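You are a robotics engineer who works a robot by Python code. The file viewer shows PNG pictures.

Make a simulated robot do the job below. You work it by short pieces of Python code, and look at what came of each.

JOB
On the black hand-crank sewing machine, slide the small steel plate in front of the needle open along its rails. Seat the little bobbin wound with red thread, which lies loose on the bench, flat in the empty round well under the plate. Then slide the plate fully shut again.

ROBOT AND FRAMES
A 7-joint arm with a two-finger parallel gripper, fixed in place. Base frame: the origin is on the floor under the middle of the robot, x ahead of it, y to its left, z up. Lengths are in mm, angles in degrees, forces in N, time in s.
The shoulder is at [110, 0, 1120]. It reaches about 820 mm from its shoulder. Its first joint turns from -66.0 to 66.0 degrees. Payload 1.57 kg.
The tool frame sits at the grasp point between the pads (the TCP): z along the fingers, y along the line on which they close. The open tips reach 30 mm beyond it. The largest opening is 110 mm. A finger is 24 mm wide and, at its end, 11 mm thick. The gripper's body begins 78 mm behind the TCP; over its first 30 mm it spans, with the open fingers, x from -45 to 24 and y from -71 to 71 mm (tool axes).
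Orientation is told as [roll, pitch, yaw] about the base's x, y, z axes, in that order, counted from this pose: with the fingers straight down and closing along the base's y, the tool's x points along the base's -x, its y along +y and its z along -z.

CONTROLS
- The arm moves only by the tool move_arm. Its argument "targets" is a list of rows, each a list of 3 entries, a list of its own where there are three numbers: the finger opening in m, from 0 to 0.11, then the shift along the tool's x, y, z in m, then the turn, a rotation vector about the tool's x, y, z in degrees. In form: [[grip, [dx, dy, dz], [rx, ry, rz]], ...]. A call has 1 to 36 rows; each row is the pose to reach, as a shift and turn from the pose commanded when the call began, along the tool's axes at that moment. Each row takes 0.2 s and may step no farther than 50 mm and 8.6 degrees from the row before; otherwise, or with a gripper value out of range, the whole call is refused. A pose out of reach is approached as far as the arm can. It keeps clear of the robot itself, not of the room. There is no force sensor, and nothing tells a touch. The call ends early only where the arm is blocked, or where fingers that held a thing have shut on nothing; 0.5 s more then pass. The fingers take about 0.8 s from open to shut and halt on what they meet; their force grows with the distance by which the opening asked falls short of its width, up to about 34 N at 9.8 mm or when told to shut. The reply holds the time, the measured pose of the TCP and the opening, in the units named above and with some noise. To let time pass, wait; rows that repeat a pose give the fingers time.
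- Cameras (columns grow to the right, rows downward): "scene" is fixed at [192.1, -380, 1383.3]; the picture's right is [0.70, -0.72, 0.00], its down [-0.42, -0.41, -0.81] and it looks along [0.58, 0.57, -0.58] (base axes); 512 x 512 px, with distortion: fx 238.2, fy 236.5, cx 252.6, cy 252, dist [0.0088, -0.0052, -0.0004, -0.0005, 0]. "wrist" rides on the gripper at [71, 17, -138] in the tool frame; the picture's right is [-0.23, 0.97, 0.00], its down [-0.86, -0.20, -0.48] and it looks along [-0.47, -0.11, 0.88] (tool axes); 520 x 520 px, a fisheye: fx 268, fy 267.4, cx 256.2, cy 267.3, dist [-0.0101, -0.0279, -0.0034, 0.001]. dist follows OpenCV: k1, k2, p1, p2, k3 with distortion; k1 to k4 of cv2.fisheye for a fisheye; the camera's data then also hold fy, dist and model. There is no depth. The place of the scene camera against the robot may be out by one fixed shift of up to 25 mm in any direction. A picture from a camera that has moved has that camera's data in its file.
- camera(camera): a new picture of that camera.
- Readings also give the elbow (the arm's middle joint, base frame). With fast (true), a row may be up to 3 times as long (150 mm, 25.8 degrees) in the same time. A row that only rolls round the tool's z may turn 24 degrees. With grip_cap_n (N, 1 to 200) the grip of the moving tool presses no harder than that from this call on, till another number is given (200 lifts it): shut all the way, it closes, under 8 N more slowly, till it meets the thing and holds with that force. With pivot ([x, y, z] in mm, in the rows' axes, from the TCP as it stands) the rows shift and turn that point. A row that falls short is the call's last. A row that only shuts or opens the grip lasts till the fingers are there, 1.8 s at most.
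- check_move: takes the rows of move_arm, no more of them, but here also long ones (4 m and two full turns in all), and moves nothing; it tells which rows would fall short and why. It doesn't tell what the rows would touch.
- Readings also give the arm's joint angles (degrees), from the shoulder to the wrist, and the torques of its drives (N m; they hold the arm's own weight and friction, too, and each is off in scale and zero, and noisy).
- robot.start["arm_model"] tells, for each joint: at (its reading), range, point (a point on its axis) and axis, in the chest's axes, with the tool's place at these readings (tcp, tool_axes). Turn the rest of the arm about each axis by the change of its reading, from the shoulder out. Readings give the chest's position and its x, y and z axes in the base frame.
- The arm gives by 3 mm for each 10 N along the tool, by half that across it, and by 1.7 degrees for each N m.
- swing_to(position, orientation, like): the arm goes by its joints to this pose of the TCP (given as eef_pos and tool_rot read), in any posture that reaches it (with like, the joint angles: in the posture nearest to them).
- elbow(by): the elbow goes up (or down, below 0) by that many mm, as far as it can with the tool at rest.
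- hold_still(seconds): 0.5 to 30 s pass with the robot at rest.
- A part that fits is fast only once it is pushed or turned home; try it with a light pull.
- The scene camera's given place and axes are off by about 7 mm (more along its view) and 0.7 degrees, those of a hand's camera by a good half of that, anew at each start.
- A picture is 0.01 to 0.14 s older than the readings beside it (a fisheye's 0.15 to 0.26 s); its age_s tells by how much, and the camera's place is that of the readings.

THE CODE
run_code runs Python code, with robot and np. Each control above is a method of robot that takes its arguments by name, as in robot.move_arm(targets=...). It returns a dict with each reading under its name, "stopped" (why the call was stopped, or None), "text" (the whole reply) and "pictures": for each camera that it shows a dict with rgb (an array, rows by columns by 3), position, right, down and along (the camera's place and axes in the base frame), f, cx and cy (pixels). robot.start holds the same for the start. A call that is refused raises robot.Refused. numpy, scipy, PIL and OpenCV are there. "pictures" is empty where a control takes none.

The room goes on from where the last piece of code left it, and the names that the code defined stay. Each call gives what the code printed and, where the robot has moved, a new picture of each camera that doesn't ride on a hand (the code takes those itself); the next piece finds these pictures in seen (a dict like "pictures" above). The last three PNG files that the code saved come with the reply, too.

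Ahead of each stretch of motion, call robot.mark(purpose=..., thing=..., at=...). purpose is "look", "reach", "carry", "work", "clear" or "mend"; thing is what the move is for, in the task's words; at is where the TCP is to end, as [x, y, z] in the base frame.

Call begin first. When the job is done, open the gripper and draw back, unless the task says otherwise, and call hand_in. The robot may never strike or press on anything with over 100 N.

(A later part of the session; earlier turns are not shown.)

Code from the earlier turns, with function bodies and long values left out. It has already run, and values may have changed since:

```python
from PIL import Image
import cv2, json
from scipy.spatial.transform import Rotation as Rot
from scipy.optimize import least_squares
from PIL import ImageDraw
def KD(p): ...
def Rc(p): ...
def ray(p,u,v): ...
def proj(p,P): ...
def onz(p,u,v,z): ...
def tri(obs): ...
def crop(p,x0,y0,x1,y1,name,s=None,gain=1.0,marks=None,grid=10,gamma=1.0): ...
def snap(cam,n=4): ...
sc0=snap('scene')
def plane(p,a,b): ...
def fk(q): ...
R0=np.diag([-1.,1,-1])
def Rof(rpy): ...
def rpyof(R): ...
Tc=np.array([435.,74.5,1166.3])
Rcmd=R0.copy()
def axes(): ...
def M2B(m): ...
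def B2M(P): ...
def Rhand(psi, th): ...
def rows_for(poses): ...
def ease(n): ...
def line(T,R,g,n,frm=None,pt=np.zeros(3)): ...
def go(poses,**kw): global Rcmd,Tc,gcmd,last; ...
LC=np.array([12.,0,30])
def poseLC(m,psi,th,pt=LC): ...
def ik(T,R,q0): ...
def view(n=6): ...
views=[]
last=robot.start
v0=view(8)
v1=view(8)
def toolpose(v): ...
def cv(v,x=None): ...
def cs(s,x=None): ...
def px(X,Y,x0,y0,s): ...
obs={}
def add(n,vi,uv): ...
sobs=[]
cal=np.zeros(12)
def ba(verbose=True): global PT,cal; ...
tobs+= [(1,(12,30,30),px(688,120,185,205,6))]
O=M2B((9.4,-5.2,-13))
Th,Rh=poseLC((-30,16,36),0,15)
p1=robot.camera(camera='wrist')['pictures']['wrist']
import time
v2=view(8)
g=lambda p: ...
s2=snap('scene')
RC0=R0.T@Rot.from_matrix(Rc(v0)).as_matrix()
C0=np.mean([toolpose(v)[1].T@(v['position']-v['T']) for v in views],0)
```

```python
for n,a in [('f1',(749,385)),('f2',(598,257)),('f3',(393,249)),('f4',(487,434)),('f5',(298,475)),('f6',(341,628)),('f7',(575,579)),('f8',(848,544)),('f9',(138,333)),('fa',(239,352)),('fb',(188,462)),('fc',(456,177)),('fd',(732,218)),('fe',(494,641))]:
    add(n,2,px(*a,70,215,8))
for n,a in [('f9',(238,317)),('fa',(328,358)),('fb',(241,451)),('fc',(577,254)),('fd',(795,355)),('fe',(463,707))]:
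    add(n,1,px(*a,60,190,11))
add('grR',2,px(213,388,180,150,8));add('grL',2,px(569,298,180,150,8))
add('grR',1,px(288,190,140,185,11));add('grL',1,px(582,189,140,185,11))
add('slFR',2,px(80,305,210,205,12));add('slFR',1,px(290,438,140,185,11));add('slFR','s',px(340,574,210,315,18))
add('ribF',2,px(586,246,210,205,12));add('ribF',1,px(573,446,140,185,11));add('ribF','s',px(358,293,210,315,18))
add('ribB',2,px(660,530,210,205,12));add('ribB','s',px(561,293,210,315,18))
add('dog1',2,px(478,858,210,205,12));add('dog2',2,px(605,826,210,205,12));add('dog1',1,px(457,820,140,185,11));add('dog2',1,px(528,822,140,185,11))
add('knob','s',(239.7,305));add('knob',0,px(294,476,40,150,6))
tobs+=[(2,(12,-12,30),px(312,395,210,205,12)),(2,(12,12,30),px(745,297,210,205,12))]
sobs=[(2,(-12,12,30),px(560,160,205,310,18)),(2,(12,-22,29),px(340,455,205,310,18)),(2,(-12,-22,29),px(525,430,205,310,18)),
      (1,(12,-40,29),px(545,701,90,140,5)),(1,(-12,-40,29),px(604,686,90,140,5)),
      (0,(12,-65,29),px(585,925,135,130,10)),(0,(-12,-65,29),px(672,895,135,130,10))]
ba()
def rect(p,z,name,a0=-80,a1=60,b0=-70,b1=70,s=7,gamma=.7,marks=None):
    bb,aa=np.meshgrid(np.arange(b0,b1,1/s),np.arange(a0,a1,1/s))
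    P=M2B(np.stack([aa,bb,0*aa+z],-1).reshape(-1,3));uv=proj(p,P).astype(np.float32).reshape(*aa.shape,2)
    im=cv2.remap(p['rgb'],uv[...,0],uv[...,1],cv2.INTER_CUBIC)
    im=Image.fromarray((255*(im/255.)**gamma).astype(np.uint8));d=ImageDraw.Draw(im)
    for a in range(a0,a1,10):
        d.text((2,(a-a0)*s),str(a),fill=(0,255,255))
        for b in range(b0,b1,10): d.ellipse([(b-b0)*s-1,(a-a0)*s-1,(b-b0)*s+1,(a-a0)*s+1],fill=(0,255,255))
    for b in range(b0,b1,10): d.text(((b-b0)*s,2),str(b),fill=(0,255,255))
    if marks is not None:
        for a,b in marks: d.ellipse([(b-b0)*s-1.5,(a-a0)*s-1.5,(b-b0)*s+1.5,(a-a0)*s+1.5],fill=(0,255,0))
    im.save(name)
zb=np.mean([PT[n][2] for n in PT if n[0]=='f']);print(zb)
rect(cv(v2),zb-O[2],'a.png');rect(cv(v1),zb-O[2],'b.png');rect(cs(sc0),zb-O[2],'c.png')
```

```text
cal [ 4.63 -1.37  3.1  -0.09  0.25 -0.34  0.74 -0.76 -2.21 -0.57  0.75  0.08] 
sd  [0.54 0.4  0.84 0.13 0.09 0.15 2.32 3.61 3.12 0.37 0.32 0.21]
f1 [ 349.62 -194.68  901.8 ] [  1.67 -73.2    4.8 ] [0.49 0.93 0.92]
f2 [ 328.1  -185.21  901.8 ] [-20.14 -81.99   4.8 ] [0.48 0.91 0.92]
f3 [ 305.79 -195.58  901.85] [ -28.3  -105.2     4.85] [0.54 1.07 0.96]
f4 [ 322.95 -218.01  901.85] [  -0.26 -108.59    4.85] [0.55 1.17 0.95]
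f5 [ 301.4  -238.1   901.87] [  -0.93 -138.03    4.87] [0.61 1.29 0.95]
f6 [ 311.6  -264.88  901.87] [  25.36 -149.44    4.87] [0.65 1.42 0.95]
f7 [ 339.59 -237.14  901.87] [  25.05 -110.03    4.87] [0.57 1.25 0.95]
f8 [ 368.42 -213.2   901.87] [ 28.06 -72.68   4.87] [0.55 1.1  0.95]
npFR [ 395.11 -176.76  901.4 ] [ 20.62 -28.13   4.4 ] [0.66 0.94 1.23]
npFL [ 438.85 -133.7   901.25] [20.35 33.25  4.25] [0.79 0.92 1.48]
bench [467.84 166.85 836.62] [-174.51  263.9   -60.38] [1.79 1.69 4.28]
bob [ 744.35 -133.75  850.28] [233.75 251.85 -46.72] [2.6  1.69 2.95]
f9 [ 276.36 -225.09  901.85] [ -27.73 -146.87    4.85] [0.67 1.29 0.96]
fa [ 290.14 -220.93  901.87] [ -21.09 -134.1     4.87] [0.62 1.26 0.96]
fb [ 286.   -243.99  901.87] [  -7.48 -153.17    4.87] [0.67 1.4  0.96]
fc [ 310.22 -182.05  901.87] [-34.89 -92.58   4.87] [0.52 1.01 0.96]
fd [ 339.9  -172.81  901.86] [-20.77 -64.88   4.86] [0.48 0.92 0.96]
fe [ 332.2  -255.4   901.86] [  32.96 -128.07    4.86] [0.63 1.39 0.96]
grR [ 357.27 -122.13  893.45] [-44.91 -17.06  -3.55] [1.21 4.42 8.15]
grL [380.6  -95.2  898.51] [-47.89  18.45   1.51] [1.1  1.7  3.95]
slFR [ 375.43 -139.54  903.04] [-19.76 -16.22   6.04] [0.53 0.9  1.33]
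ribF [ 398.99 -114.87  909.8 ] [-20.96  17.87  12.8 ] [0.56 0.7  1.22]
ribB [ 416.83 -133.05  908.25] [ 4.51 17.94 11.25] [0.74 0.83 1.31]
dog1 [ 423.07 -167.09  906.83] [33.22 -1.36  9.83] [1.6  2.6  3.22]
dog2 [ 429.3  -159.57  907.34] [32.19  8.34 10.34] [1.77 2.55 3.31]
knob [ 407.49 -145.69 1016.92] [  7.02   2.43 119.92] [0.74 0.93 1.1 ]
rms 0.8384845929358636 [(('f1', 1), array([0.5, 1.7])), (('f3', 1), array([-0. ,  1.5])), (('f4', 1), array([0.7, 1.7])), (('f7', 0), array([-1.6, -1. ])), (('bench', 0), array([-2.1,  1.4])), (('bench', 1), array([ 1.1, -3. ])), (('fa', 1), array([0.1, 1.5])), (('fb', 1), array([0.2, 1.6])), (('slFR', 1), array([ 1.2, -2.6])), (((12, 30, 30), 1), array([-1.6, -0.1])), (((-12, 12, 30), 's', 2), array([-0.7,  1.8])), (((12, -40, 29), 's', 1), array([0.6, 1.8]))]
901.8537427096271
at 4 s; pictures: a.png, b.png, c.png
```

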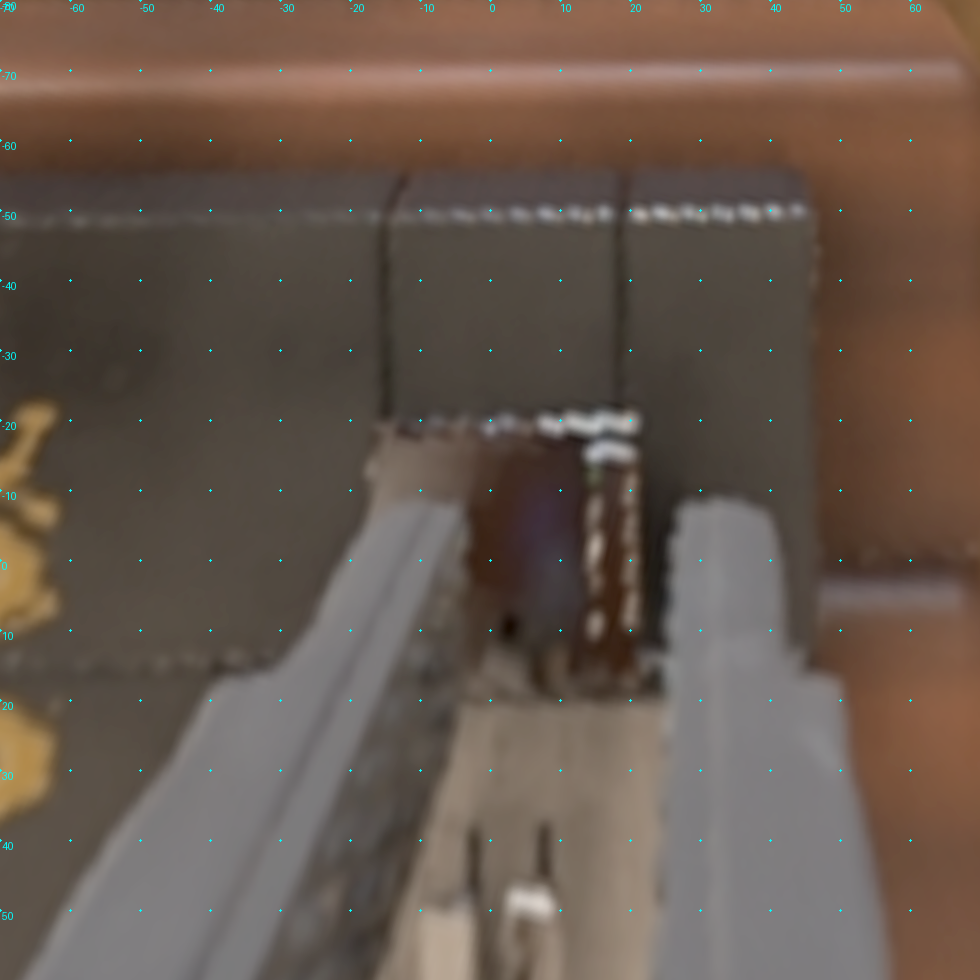

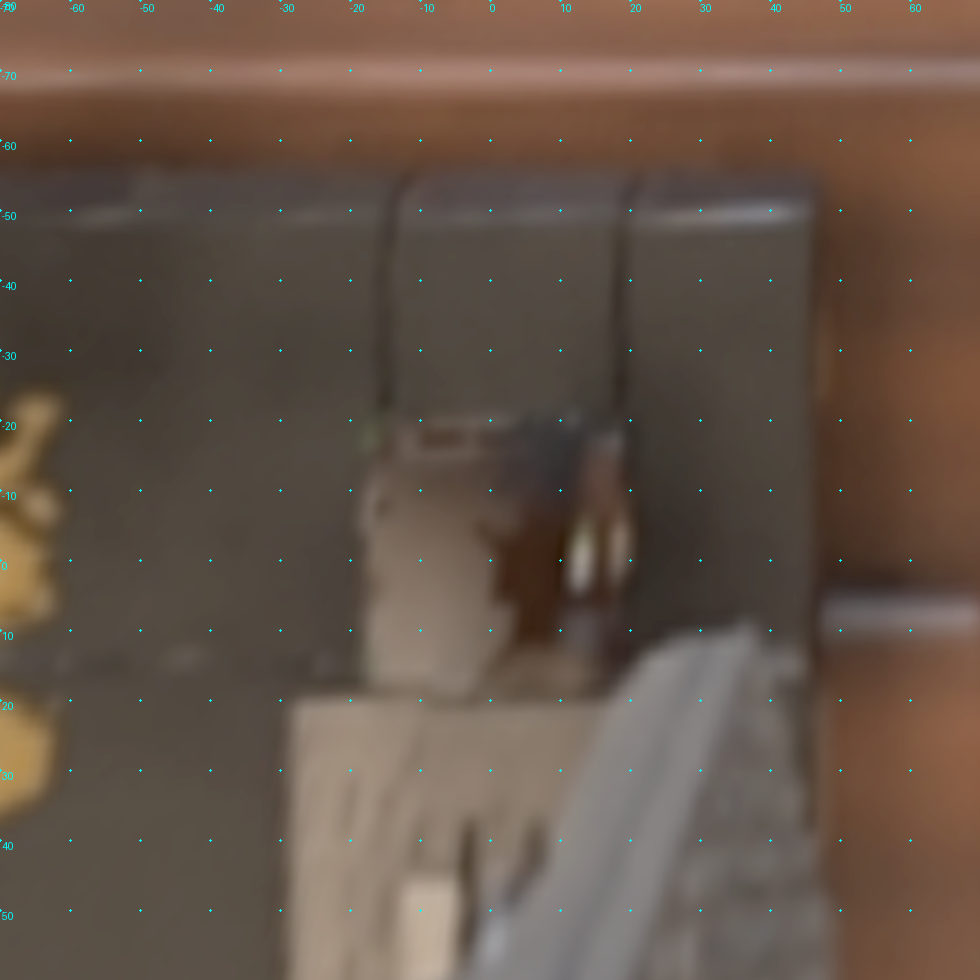

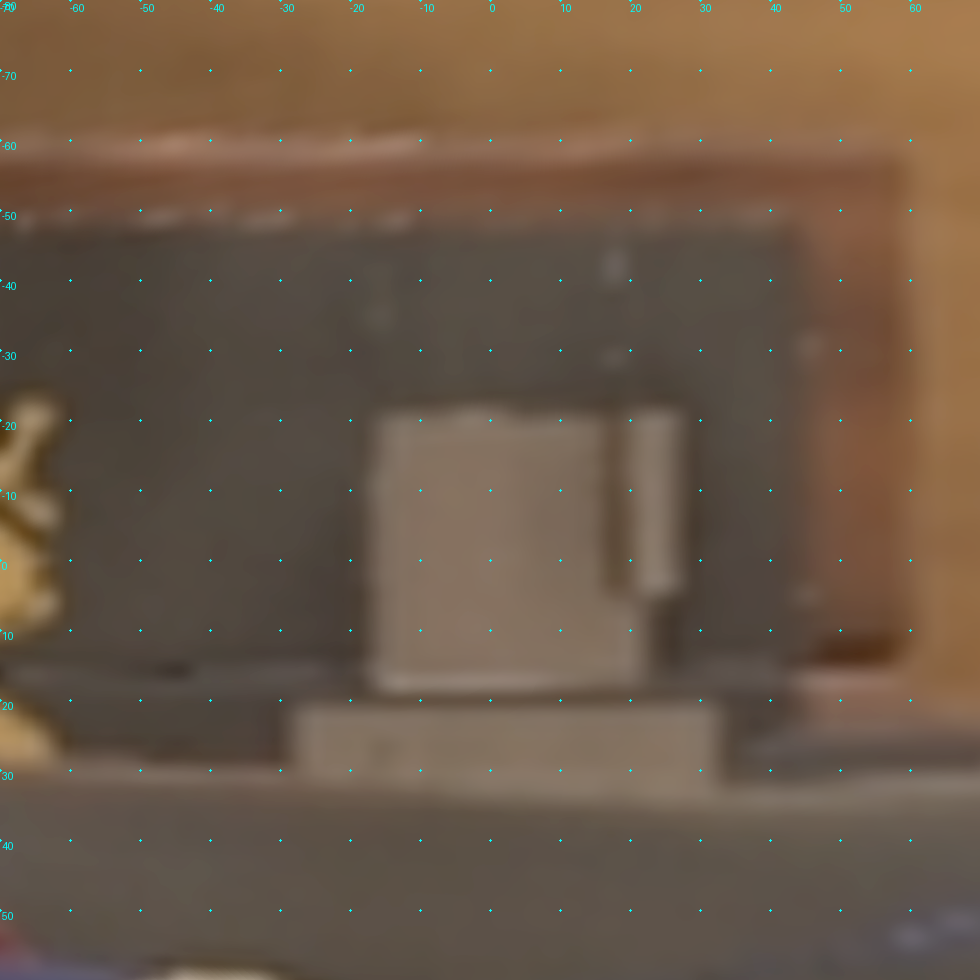

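```python
def toolpose0(v):
    R=Rot.from_matrix(Rc(v)).as_matrix()@RC0.T;T=v['position']-R@C0
    return (T+v['T'])/2,Rot.from_matrix([R,v['R']]).mean().as_matrix()
def toolpose(v,e=None):
    if 'tp0' not in v: v['tp0']=toolpose0(v)
    T,R=v['tp0'];e=v.get('e',np.zeros(6)) if e is None else e
    return T+e[:3],Rot.from_rotvec(e[3:],degrees=True).as_matrix()@R
def cv(v,x=None,e=None):
    x=cal if x is None else x
    T,R=toolpose(v,e);p=dict(v);Rr=R@RC0@Rot.from_rotvec(x[3:6],degrees=True).as_matrix()
    p['position']=T+R@(C0+x[:3]);p['right'],p['down'],p['along']=Rr.T;return p
def ba(show=None):
    global cal,PT,zb
    names=[n for n in obs if len(obs[n])>1];nv=len(views)
    X0=np.array([tri([((cs(sc0) if vi=='s' else cv(views[vi])),*uv) for vi,uv in obs[n].items()])[0] for n in names])
    keys=list(range(nv))+['s']
    idx={k:[i for i,n in enumerate(names) if k in obs[n]] for k in keys}
    uvs={k:np.array([obs[names[i]][k] for i in idx[k]]) for k in keys}
    fi=[i for i,n in enumerate(names) if n[0]=='f']
    def f(z,det=False):
        x=z[:12];E=z[12:12+6*nv].reshape(-1,6);X=z[12+6*nv:].reshape(-1,3);r=[];lab=[]
        cams={vi:cv(views[vi],x,E[vi]) for vi in range(nv)};cams['s']=cs(sc0,x)
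        tp=[toolpose(views[vi],E[vi]) for vi in range(nv)]
        for k in keys:
            if idx[k]:
                r+=list((proj(cams[k],X[idx[k]])-uvs[k])/0.35);lab+=[(names[i],k) for i in idx[k]]
        for vi,pt,uv in tobs:
            T,R=tp[vi];r.append((proj(cams[vi],T+R@np.array(pt))[0]-uv)/0.8);lab.append((pt,vi))
        for vi,pt,uv in sobs:
            T,R=tp[vi];r.append((proj(cams['s'],T+R@np.array(pt))[0]-uv)/0.8);lab.append((pt,'s',vi))
        if det: return lab,r
        fl=X[fi,2]
        return np.r_[np.ravel(r),x[:3]/3,x[3:6]/.35,x[6:9]/8,x[9:12]/.6,(fl-fl.mean())/0.2,E[:,:3].ravel()/.35,E[:,3:].ravel()/.08]
    s=least_squares(f,np.r_[cal,np.ravel([v.get('e',np.zeros(6)) for v in views]),X0.ravel()],loss='soft_l1',f_scale=2,max_nfev=15)
    cal=s.x[:12];k=12+6*nv;PT=dict(zip(names,s.x[k:].reshape(-1,3)))
    for v,e in zip(views,s.x[12:k].reshape(-1,6)): v['e']=e
    sd=np.sqrt(np.diag(np.linalg.inv(s.jac.T@s.jac)))
    print('cal',cal,'\nsd ',sd[:12]);print(s.x[12:k].reshape(-1,6))
    for i,n in enumerate(names):
        if n[0]!='f' or n=='f1': print(n,PT[n],B2M(PT[n]),sd[k+3*i:k+3+3*i])
    lab,r=f(s.x,True);zb=np.mean([PT[n][2] for n in PT if n[0]=='f'])
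    print('zb',zb,'rms',np.sqrt(np.mean(np.square(r))),[(l,np.round(q,1)) for l,q in zip(lab,r) if np.abs(q).max()>1.7])
ba()
def intool(p,v):
    T,R=toolpose(v);q=dict(p);q['position']=R.T@(p['position']-T)
    for k in('right','down','along'): q[k]=R.T@p[k]
    return q
print('box corner',tri([(intool(cs(sc0),v1),*px(588,410,90,140,5)),(intool(cs(sc0),v2),*px(582,497,150,220,7))]))
for z in (1000,1050,1100): print('head front',B2M(onz(cs(sc0),248.3,285,z)))
print(B2M(tri([(cs(sc0),250,274),(cv(v0),76,275)])[0]))
```

```text
cal [ 4.1  -0.98  3.5  -0.05  0.09 -0.33  0.92 -0.24 -0.74 -0.76  0.81  0.1 ] 
sd  [0.62 0.6  0.81 0.19 0.16 0.18 2.53 3.67 3.21 0.36 0.34 0.23]
[[ 0.   -0.15 -0.24 -0.01 -0.03 -0.11]
 [ 0.02  0.05  0.56 -0.03  0.05  0.22]
 [-0.02  0.09 -0.21  0.03 -0.02 -0.02]]
f1 [ 349.43 -195.27  901.3 ] [  1.96 -73.75   4.3 ] [0.61 1.   1.07]
npFR [ 394.98 -177.27  901.21] [ 20.89 -28.58   4.21] [0.67 0.99 1.26]
npFL [ 438.2  -134.45  901.31] [20.43 32.26  4.31] [0.82 0.98 1.46]
bench [467.78 166.4  835.67] [-174.23  263.55  -61.33] [1.78 1.53 3.98]
bob [ 743.09 -135.36  850.38] [234.02 249.84 -46.62] [2.51 1.91 2.92]
grR [ 357.55 -123.51  891.28] [-43.73 -17.82  -5.72] [1.15 4.1  7.52]
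grL [380.96 -96.04 897.09] [-47.04  18.12   0.09] [1.07 1.64 3.73]
slFR [ 375.43 -140.    902.5 ] [-19.44 -16.54   5.5 ] [0.61 0.96 1.38]
ribF [ 399.1  -115.36  909.27] [-20.54  17.61  12.27] [0.61 0.75 1.23]
ribB [ 416.74 -133.54  907.88] [ 4.79 17.53 10.88] [0.76 0.87 1.31]
dog1 [ 424.28 -169.6   903.95] [35.86 -2.25  6.95] [1.54 2.51 3.07]
dog2 [ 430.5  -161.85  904.63] [34.67  7.61  7.63] [1.59 2.33 2.98]
knob [ 406.98 -146.08 1017.07] [  6.95   1.8  120.07] [0.73 0.91 1.08]
zb 901.3170774679375 rms 0.661641700164565 [(('bench', 1), array([ 0.9, -2.3])), (('slFR', 1), array([ 1. , -3.7])), (('slFR', 's'), array([ 1.8, -1.2]))]
box corner (array([-42.73,  -9.42, -81.51]), array([0.05, 0.05]))
head front [ 23.22  74.87 103.  ]
head front [ 23.47  23.93 153.  ]
head front [ 23.71 -27.01 203.  ]
[ 28.53  27.66 181.06]
at 4 s; pictures: none, as the robot has not moved
```

```python
O[2]=901.3
Tg,Rg=poseLC((-19.5,17.8,5.0),0,18.5)
ps=line(Tg,Rg,18,6,pt=LC)
ck=robot.check_move(targets=rows_for(ps))['text'];print(ck)
if ck.startswith('every'):
    robot.mark(purpose='reach',thing='rib of the small steel plate',at=Tg.tolist())
    go(ps)
    v3=view(8);s3=snap('scene')
    T,R=toolpose(v3);print('LC',B2M(T+R@LC))
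    crop(v3,210,190,300,280,'a.png',gamma=.6)
    crop(v3,50,215,185,325,'b.png',gamma=.8)
    crop(s3,195,275,275,355,'c.png',gamma=.7)
```

```text
every row is in reach
time_s: 5.3
eef_pos: [400.8, -117.5, 938.8]
tool_rot: [-0.1, -18.3, -45.8]
finger_gap: 18.3
joint angles: [-16.7, 33.9, -27.8, 146.7, -15.5, -12.0, 56.3]
joint torques: [0.51, -6.61, -1.42, -1.07, 0.02, -0.1, 0.0]
elbow: [314.8, 47.4, 1384.9]
joints allow a turn about the tool's z of: [220.0, -230.0]

stopped None | cmd [ 401.26 -117.3   938.56] [  0.  -18.5 -45.7]
view 3 cam in tool [  69.8    17.45 -140.66] [-22.68  97.4    0.11 -85.49 -19.85 -47.92 -46.65 -10.97  87.76]
LC [-19.65  17.23   6.12]
a.png origin 210 190 scale 12
b.png origin 50 215 scale 8
c.png origin 195 275 scale 13
at 5 s; pictures: scene, a.png, b.png, c.png
```

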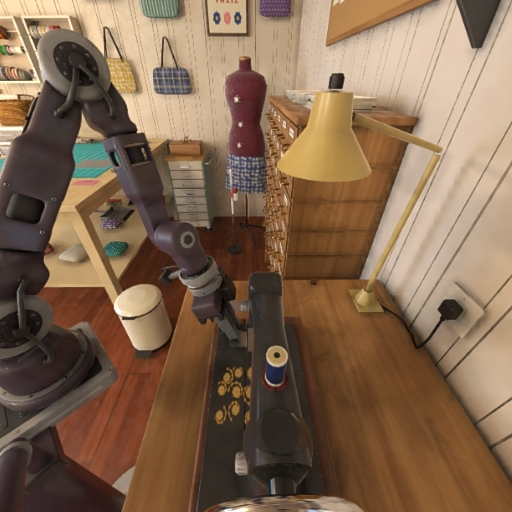

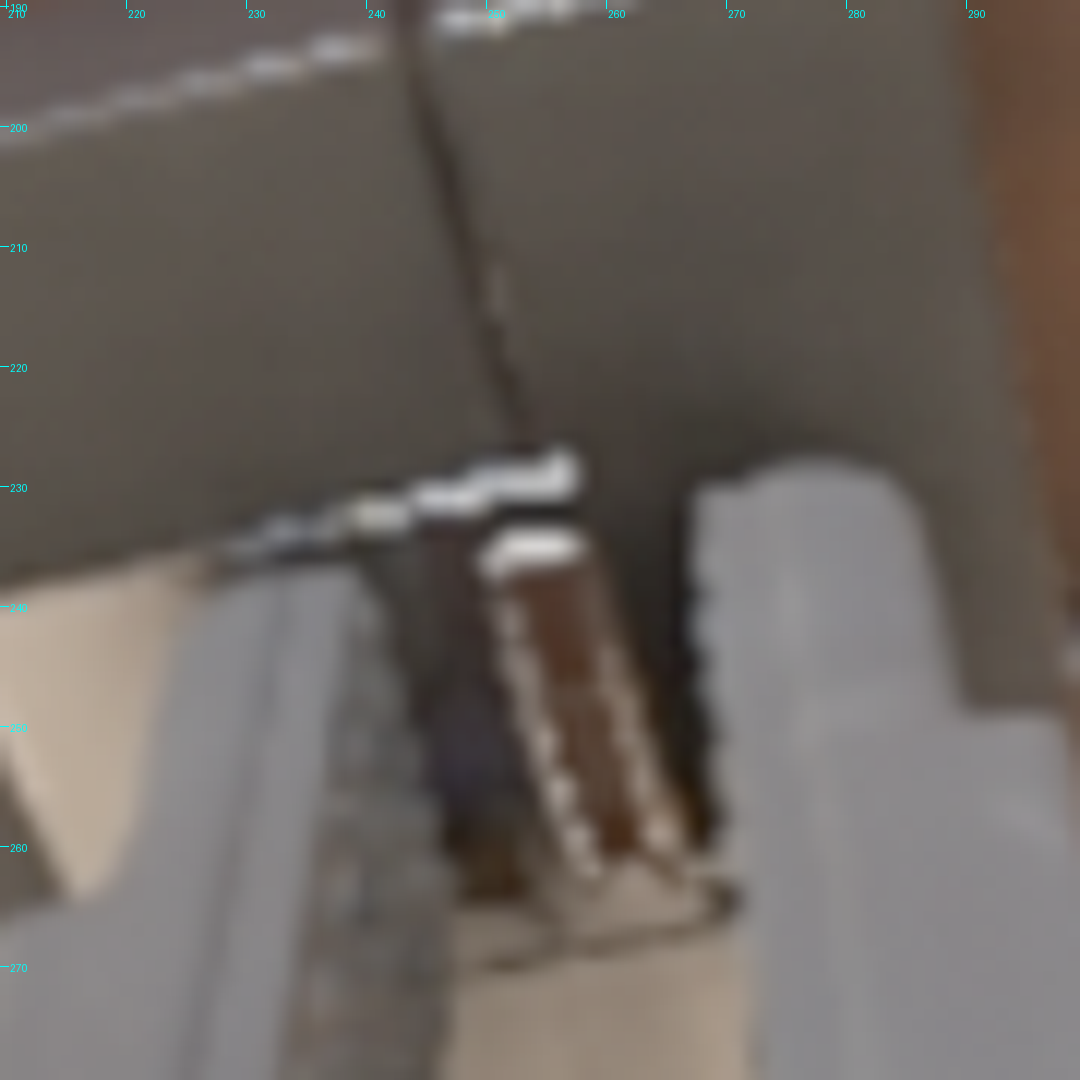

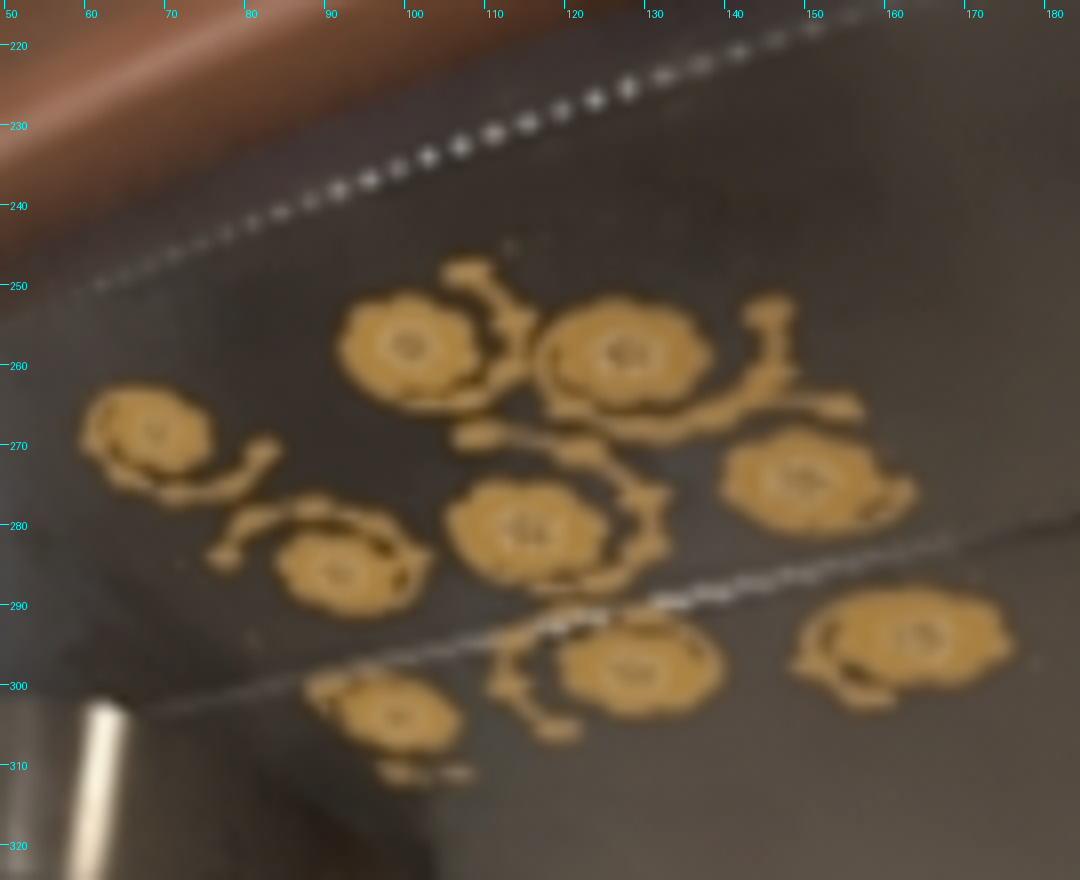

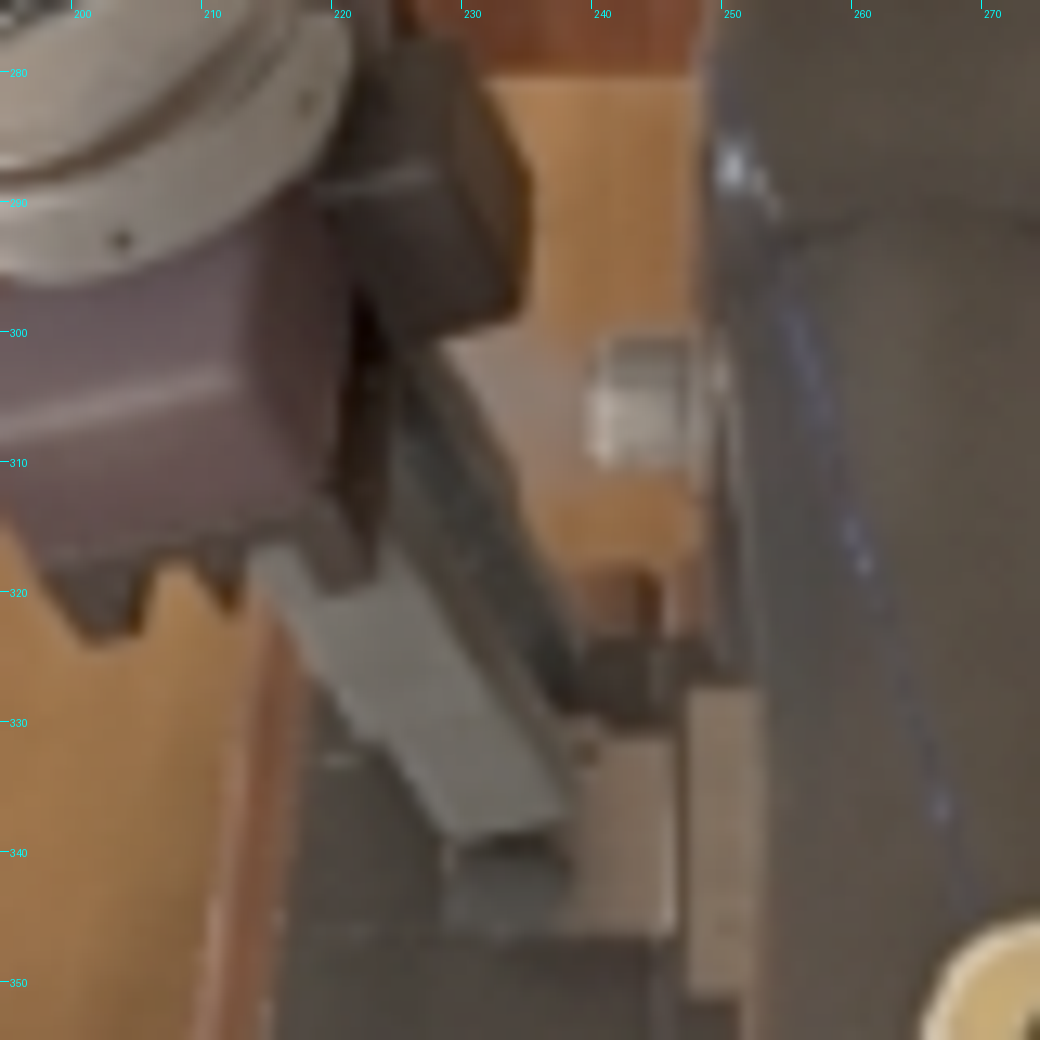

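```python
for n,a in [('f1',(802,479)),('f2',(628,354)),('f3',(409,346)),('f4',(526,531)),('f5',(338,573)),('f6',(398,717)),('f7',(636,673)),('f8',(919,637)),('f9',(157,433)),('fa',(263,449)),('fb',(224,557)),('fc',(467,272)),('fd',(769,311)),('fe',(558,729))]:
    add(n,3,px(*a,50,215,8))
add('ribF',3,px(534,550,210,190,12));add('ribB',3,px(628,858,210,190,12))
tobs+=[(3,(12,-9.1,30),px(362,565,210,190,12)),(3,(12,9.1,30),px(691,487,210,190,12))]
sobs+=[(3,(12,-19,29),px(448,838,195,275,13)),(3,(-12,-19,29),px(570,820,195,275,13))]
del obs['slFR'][1]
ba()
T,R=toolpose(v3);print('LC',B2M(T+R@LC))
PV=np.array([8.,0,30])
print('PV cmd',B2M(Tc+Rcmd@PV))
for th in (8,10,12):
    T,R=poseLC((-51,17.8,4.5),0,th,pt=PV)
    print(th,ik(T,R,np.array(last['joint angles'])),robot.check_move(targets=rows_for(line(T,R,0,10,pt=PV)))['text'])
```

```text
cal [ 4.26 -0.65  3.85 -0.16  0.01 -0.32  0.74  1.16 -1.37 -0.73  0.9   0.07] 
sd  [0.57 0.53 0.79 0.18 0.15 0.18 2.48 3.66 3.11 0.36 0.34 0.22]
[[-0.05 -0.17 -0.24 -0.02 -0.02 -0.12]
 [ 0.07 -0.02  0.76 -0.04  0.04  0.22]
 [ 0.09  0.04  0.19 -0.   -0.01 -0.02]
 [-0.11  0.14 -0.63  0.03 -0.02  0.  ]]
f1 [ 349.38 -194.84  902.29] [  1.62 -73.49   0.99] [0.5  0.83 0.87]
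npFR [ 394.92 -177.05  902.31] [ 20.69 -28.46   1.01] [0.6  0.85 1.11]
npFL [ 438.11 -134.38  902.37] [20.31 32.24  1.07] [0.76 0.88 1.36]
bench [467.95 165.46 836.57] [-173.44  263.01  -64.73] [1.78 1.55 4.03]
bob [ 742.19 -135.63  852.07] [233.59 249.   -49.23] [2.4  1.82 2.81]
grR [ 357.62 -123.32  892.32] [-43.81 -17.64  -8.98] [1.14 4.18 7.63]
grL [381.01 -96.04 897.91] [-47.01  18.15  -3.39] [1.06 1.66 3.77]
slFR [ 375.38 -139.52  903.19] [-19.82 -16.25   1.89] [0.55 0.83 1.23]
ribF [ 399.1  -115.25  910.07] [-20.62  17.68   8.77] [0.53 0.65 1.04]
ribB [ 416.72 -133.31  909.26] [ 4.61 17.69  7.96] [0.66 0.77 1.08]
dog1 [ 424.35 -169.83  904.41] [36.08 -2.36  3.11] [1.51 2.49 3.04]
dog2 [ 430.59 -162.11  905.06] [34.91  7.5   3.76] [1.61 2.37 3.03]
knob [ 406.82 -145.86 1017.71] [  6.68   1.84 116.41] [0.7  0.85 1.03]
zb 902.3244278600422 rms 0.5638152892663055 [(('bench', 0), array([-1.9,  1.1])), (('bench', 1), array([ 1.1, -2.2]))]
LC [-19.84  17.27   5.49]
PV cmd [-15.71  17.8    6.27]
8 (array([ -1.19,  28.44,  -9.7 , 144.46, -18.03,   1.24,  56.6 ]), np.float64(0.010106354643701545)) every row is in reach
10 (array([ -6.6 ,  29.06, -14.95, 146.48, -18.68,  -2.58,  58.38]), np.float64(0.0068044728638505265)) every row is in reach
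12 (array([-10.66,  29.86, -17.9 , 147.  , -10.71,  -4.79,  52.16]), np.float64(0.007252504394081446)) every row is in reach
at 5 s; pictures: scene
```

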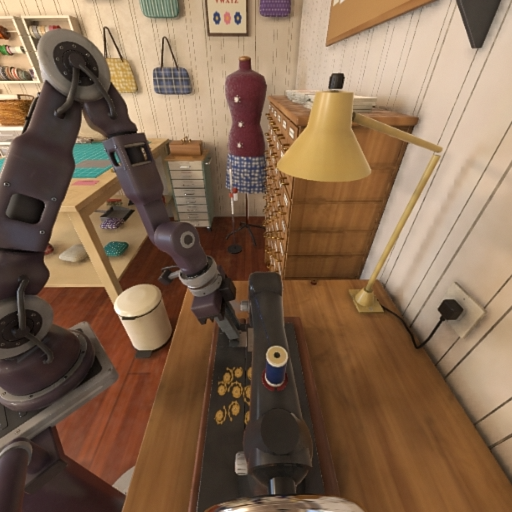

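```python
Tg,Rg=poseLC((-19.0,18.0,3.6),0,18.0)
robot.mark(purpose='reach',thing='rib of the small steel plate',at=Tg.tolist())
go([(Tg,Rg,14),(Tg,Rg,0)],grip_cap_n=14)
v4=view(8)
T,R=toolpose(v4);print('LC',B2M(T+R@LC))
crop(v4,210,190,300,280,'a.png',gamma=.6)
```

```text
time_s: 6.9
eef_pos: [402.6, -118.9, 937.1]
tool_rot: [-0.2, -17.9, -45.4]
finger_gap: 5.4
joint angles: [-15.9, 34.3, -27.2, 146.2, -16.0, -11.8, 56.3]
joint torques: [0.15, -6.3, -1.65, -1.13, 0.3, -0.16, 0.25]
elbow: [317.5, 46.4, 1385.2]
joints allow a turn about the tool's z of: [220.0, -230.0]

stopped None | cmd [ 401.95 -117.72  937.14] [  0.  -18.  -45.7]
view 4 cam in tool [  70.75   17.27 -138.93] [-22.78  97.37  -0.08 -85.41 -20.   -48.   -46.76 -10.87  87.73]
LC [-17.71  17.49   3.52]
a.png origin 210 190 scale 12
at 7 s; pictures: scene, a.png
```

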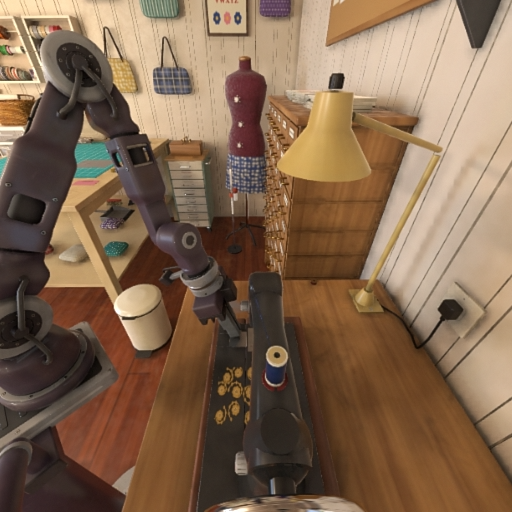

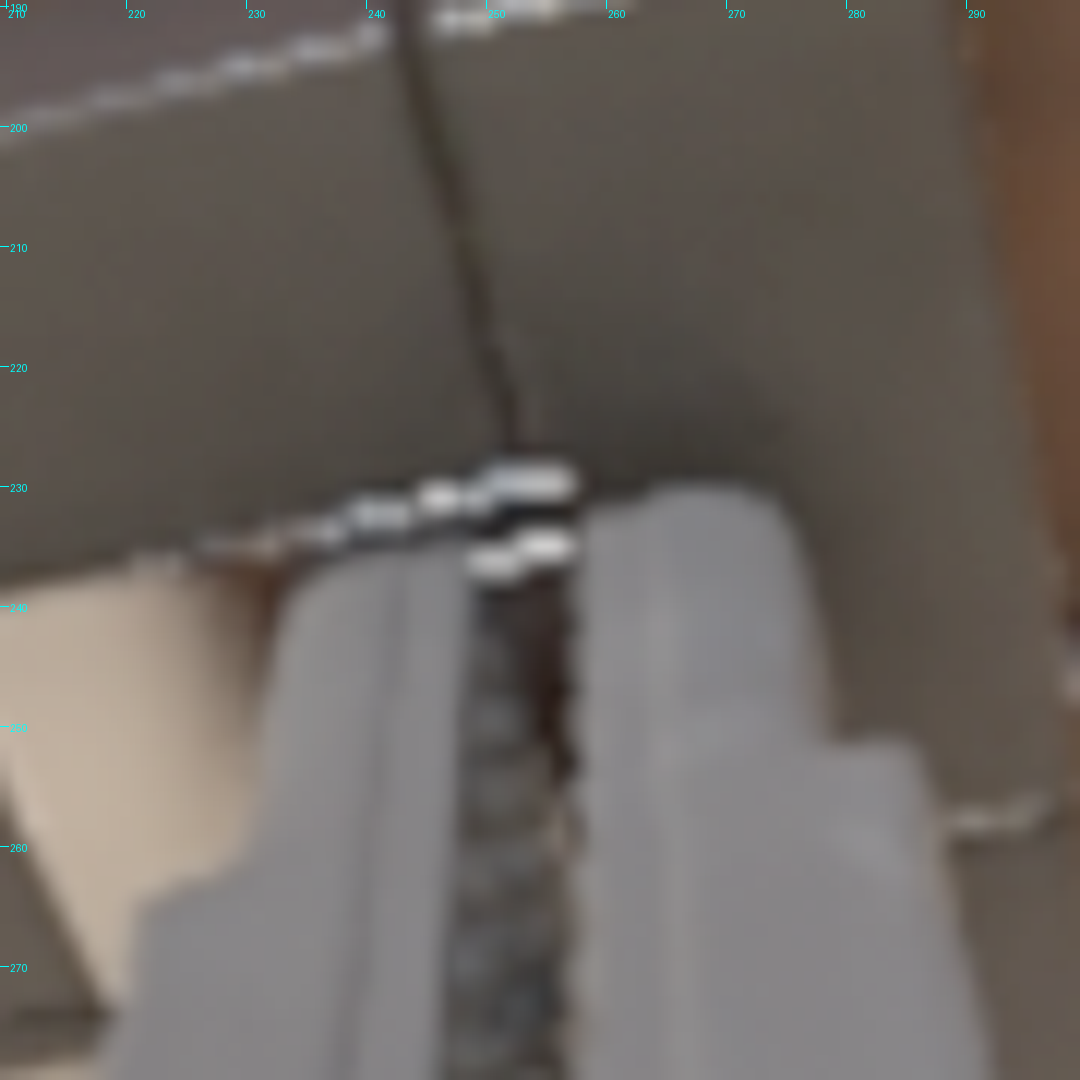

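```python
pv0=B2M(Tc+Rcmd@PV);print(pv0)
To,Ro=poseLC(pv0+np.array([-35,0,0.2]),0,10,pt=PV)
robot.mark(purpose='work',thing='slide the small steel plate open',at=To.tolist())
go(line(To,Ro,0,10,pt=PV))
v5=view(8);s5=snap('scene')
T,R=toolpose(v5);print('LC',B2M(T+R@LC))
crop(v5,175,195,305,325,'a.png',gamma=.6)
rect(cv(v5),1,'b.png')
rect(cs(s5),1,'c.png')
```

```text
[-15.2   18.     4.84]
time_s: 8.8
eef_pos: [386.2, -100.7, 937.7]
tool_rot: [-0.2, -11.9, -45.8]
finger_gap: 0.8
joint angles: [-10.0, 30.2, -18.9, 146.5, -18.8, -4.7, 58.9]
joint torques: [0.12, -6.49, -1.34, -0.83, 0.05, -0.2, 0.02]
elbow: [300.7, 24.2, 1397.3]
joints allow a turn about the tool's z of: [210.0, -230.0]

stopped stopped in row 8: the held thing left the tool; the commanded pose is now the measured one | cmd [380.53 -95.77 937.27] [  0.  -10.  -45.7]
view 5 cam in tool [  73.02   16.5  -139.62] [-22.82  97.37  -0.07 -85.46 -20.06 -47.89 -46.64 -10.87  87.78]
LC [-46.83  18.11   4.56]
a.png origin 175 195 scale 8
at 9 s; pictures: scene, a.png, b.png, c.png
```

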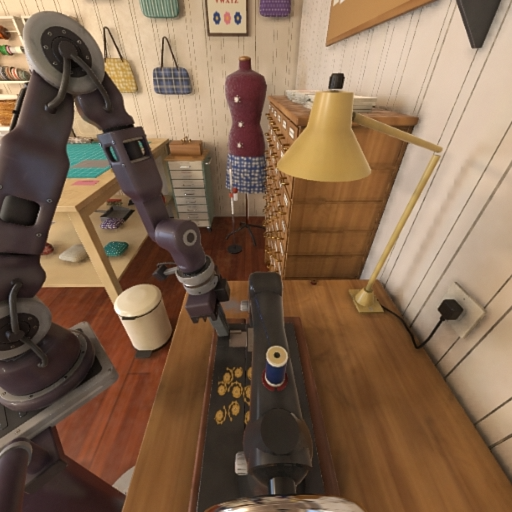

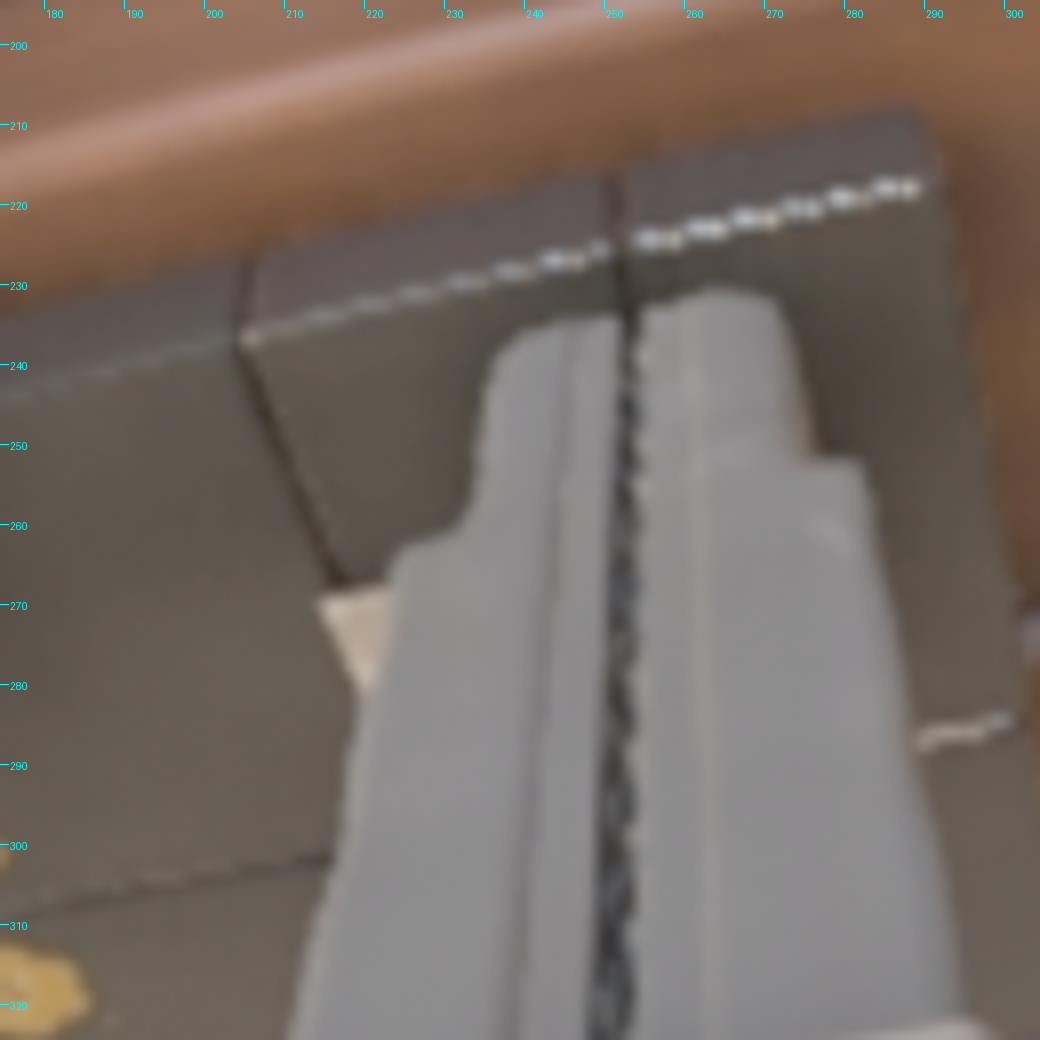

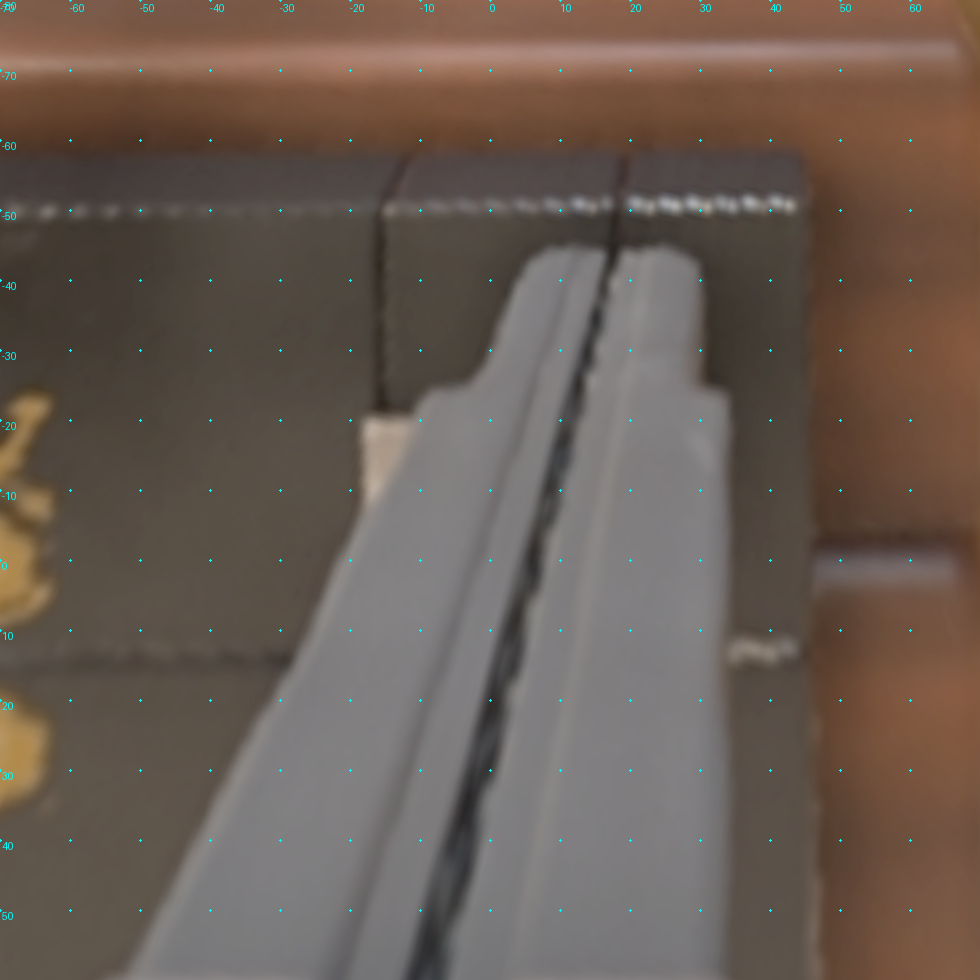

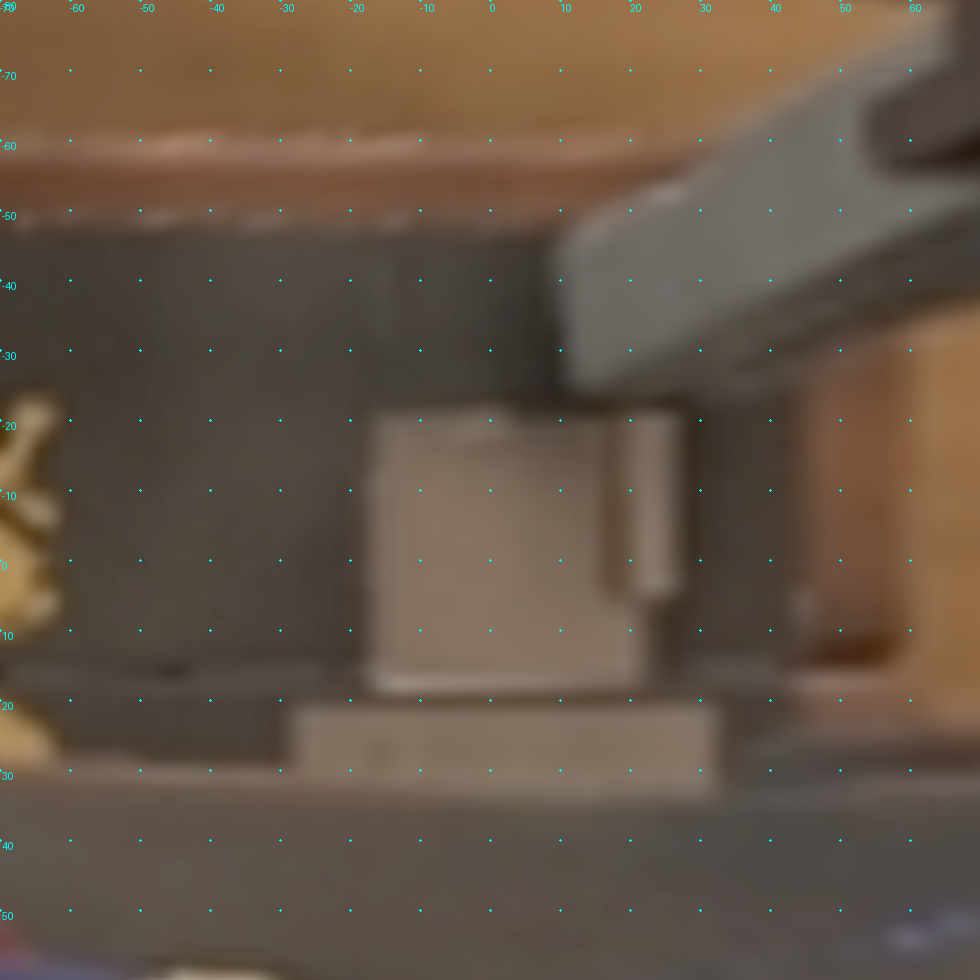

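```python
def patch(p,P,h=9,s=4):
    bb,aa=np.meshgrid(np.arange(-h,h+1e-6,1/s),np.arange(-h,h+1e-6,1/s))
    Q=P+np.stack([aa,bb,0*aa],-1).reshape(-1,3)@axes().T;uv=proj(p,Q).astype(np.float32).reshape(*aa.shape,2)
    im=cv2.remap(p['rgb'].astype(np.float32),uv[...,0],uv[...,1],cv2.INTER_CUBIC);return im[...,0]-im[...,2]
def autof(vi,thr=.9):
    ref=cv(views[3]);p=cv(views[vi]);out=[]
    for n in [n for n in PT if n[0]=='f']:
        P=onz(ref,*obs[n][3],zb);t=patch(ref,P,10);im=patch(p,P,15)
        m=cv2.matchTemplate(im,t,cv2.TM_CCOEFF_NORMED);i,j=np.unravel_index(m.argmax(),m.shape)
        if m.max()>thr and 0<i<m.shape[0]-1 and 0<j<m.shape[1]-1:
            di=.5*(m[i-1,j]-m[i+1,j])/(m[i-1,j]-2*m[i,j]+m[i+1,j]);dj=.5*(m[i,j-1]-m[i,j+1])/(m[i,j-1]-2*m[i,j]+m[i,j+1])
            d=np.array([(i+di-20)/4,(j+dj-20)/4,0]);add(n,vi,tuple(proj(p,P+axes()@d)[0]));out.append(d[:2])
    print('view',vi,len(out),'decals, mean offset',np.mean(out,0) if out else None)
autof(4);autof(5)
tobs+=[(4,(12,2.8,30),px(582,512,210,190,12)),(5,(12,0.4,30),px(640,308,175,195,8)),(5,(12,-0.4,30),px(626,312,175,195,8))]
ba()
for v in views[2:]:
    T,R=toolpose(v);print('LC',B2M(T+R@LC),'cmd',B2M(v['Tc']+v['Rcmd']@LC),rpyof(R))
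Tc,Rcmd=toolpose(v5);gcmd=0.
def go(poses,**kw):
    global Tc,Rcmd,gcmd,last
    last=robot.move_arm(targets=rows_for(poses),**kw)
    Tc,Rcmd,gcmd=poses[-1]
    if last['stopped']: Tc,Rcmd=np.array(last['eef_pos']),Rof(last['tool_rot'])
    print(last['text'].split('joints allow')[0].strip());print('stopped',last['stopped'],'| cmd',Tc,rpyof(Rcmd))
    return last
Tg,Rg=poseLC((-19.0,17.8,3.9),0,17.5)
Tq,Rq=poseLC((-20.0,17.8,5.5),0,17.4)
p0=(Tc+np.array([0,0,1.]),Rcmd,20.)
ps=[(Tc,Rcmd,20.)]+line(Tq,Rq,20,5,frm=p0,pt=LC)+[(Tg,Rg,16)]
print(robot.check_move(targets=rows_for(ps))['text'])
```

```text
view 4 14 decals, mean offset [0.57 0.38]
view 5 14 decals, mean offset [-1.11 -0.83]
cal [ 4.2  -0.82  3.45 -0.09  0.04 -0.38  1.19  0.39 -1.14 -0.73  0.81  0.08] 
sd  [0.54 0.49 0.78 0.17 0.14 0.18 2.43 3.6  3.09 0.36 0.33 0.22]
[[-0.06 -0.14 -0.24 -0.01 -0.02 -0.12]
 [ 0.05 -0.02  0.79 -0.05  0.04  0.22]
 [ 0.03  0.02  0.2  -0.01 -0.01 -0.02]
 [-0.17  0.15 -0.67  0.03 -0.01  0.  ]
 [-0.59  0.23 -0.01 -0.01  0.02 -0.04]
 [ 1.09 -0.24  0.    0.02 -0.04  0.05]]
f1 [ 349.22 -194.96  902.28] [  1.59 -73.69   0.98] [0.47 0.8  0.78]
npFR [ 394.8  -177.15  902.31] [ 20.68 -28.62   1.01] [0.58 0.83 1.06]
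npFL [ 437.95 -134.42  902.37] [20.24 32.11  1.07] [0.74 0.86 1.33]
bench [467.4  165.69 836.74] [-173.99  262.78  -64.56] [1.73 1.49 3.98]
bob [ 742.08 -135.28  851.77] [233.26 249.17 -49.53] [2.36 1.78 2.77]
grR [ 357.37 -123.24  892.64] [-44.05 -17.76  -8.66] [1.12 4.15 7.6 ]
grL [380.73 -95.94 898.2 ] [-47.27  18.02  -3.1 ] [1.05 1.64 3.76]
slFR [ 375.22 -139.61  903.19] [-19.86 -16.42   1.89] [0.53 0.82 1.19]
ribF [ 398.96 -115.28  910.07] [-20.69  17.56   8.77] [0.51 0.64 1.  ]
ribB [ 416.63 -133.34  909.23] [ 4.57 17.6   7.93] [0.64 0.76 1.04]
dog1 [ 424.19 -169.72  904.57] [35.88 -2.4   3.27] [1.5  2.48 3.04]
dog2 [ 430.41 -161.98  905.24] [34.69  7.46  3.94] [1.6  2.36 3.03]
knob [ 406.81 -146.01 1017.76] [  6.78   1.72 116.46] [0.69 0.85 1.02]
zb 902.3194147374182 rms 0.515440892139347 [(('bench', 0), array([-1.8,  1.1])), (('bench', 1), array([ 1.1, -2.2]))]
LC [-30.1   14.66  31.18] cmd [-30.   16.   31.7] [  0.02 -15.03 -45.48]
LC [-19.89  17.23   5.45] cmd [-19.5  17.8   5. ] [ -0.1  -18.3  -45.82]
LC [-18.29  17.22   3.51] cmd [-19.   18.    3.6] [ -0.21 -17.94 -45.47]
LC [-45.89  18.73   4.56] cmd [-54.14  18.     4.34] [ -0.14 -11.93 -45.8 ]
every row is in reach
at 9 s; pictures: scene
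```

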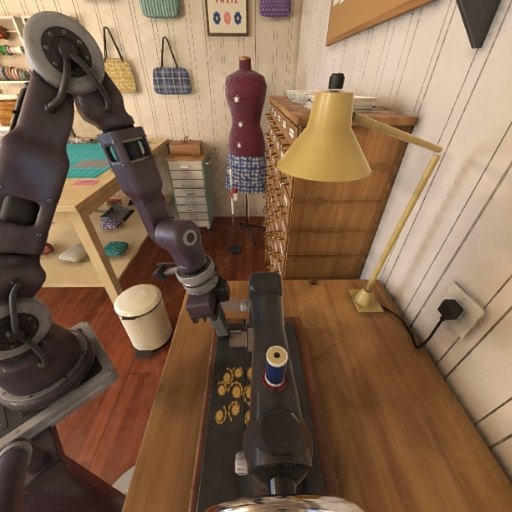

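```python
robot.mark(purpose='mend',thing='rib of the small steel plate',at=Tg.tolist())
go(ps)
v6=view(8);autof(6)
def fitview(vi):
    v=views[vi];ns=[n for n in obs if vi in obs[n] and n in PT]
    X=np.array([PT[n] for n in ns]);uv=np.array([obs[n][vi] for n in ns])
    s=least_squares(lambda e:np.r_[((proj(cv(v,None,e),X)-uv)/.5).ravel(),e[:3]/.5,e[3:]/.08],np.zeros(6));v['e']=s.x
    T,R=toolpose(v);print('e',s.x,'LC',B2M(T+R@LC),'cmd',B2M(v['Tc']+v['Rcmd']@LC),rpyof(R))
fitview(6)
crop(v6,200,190,310,290,'a.png',gamma=.6)
```

```text
time_s: 10.9
eef_pos: [401.0, -117.2, 936.9]
tool_rot: [0.0, -17.5, -45.9]
finger_gap: 15.8
joint angles: [-15.1, 33.8, -26.4, 146.0, -15.9, -11.1, 56.3]
joint torques: [0.01, -6.39, -1.91, -0.91, 0.06, -0.16, 0.03]
elbow: [314.2, 40.7, 1383.4]
stopped None | cmd [ 402.01 -118.06  937.42] [ -0.  -17.5 -45.7]
view 6 cam in tool [  69.19   17.4  -138.94] [-22.73  97.38   0.28 -85.42 -19.81 -48.08 -46.76 -11.16  87.69]
view 6 14 decals, mean offset [-0.38  0.19]
e [ 0.15 -0.15  0.16 -0.   -0.    0.  ] LC [-19.32  17.43   3.77] cmd [-19.   17.8   3.9] [ -0.09 -17.55 -45.92]
a.png origin 200 190 scale 10
at 11 s; pictures: scene, a.png
```

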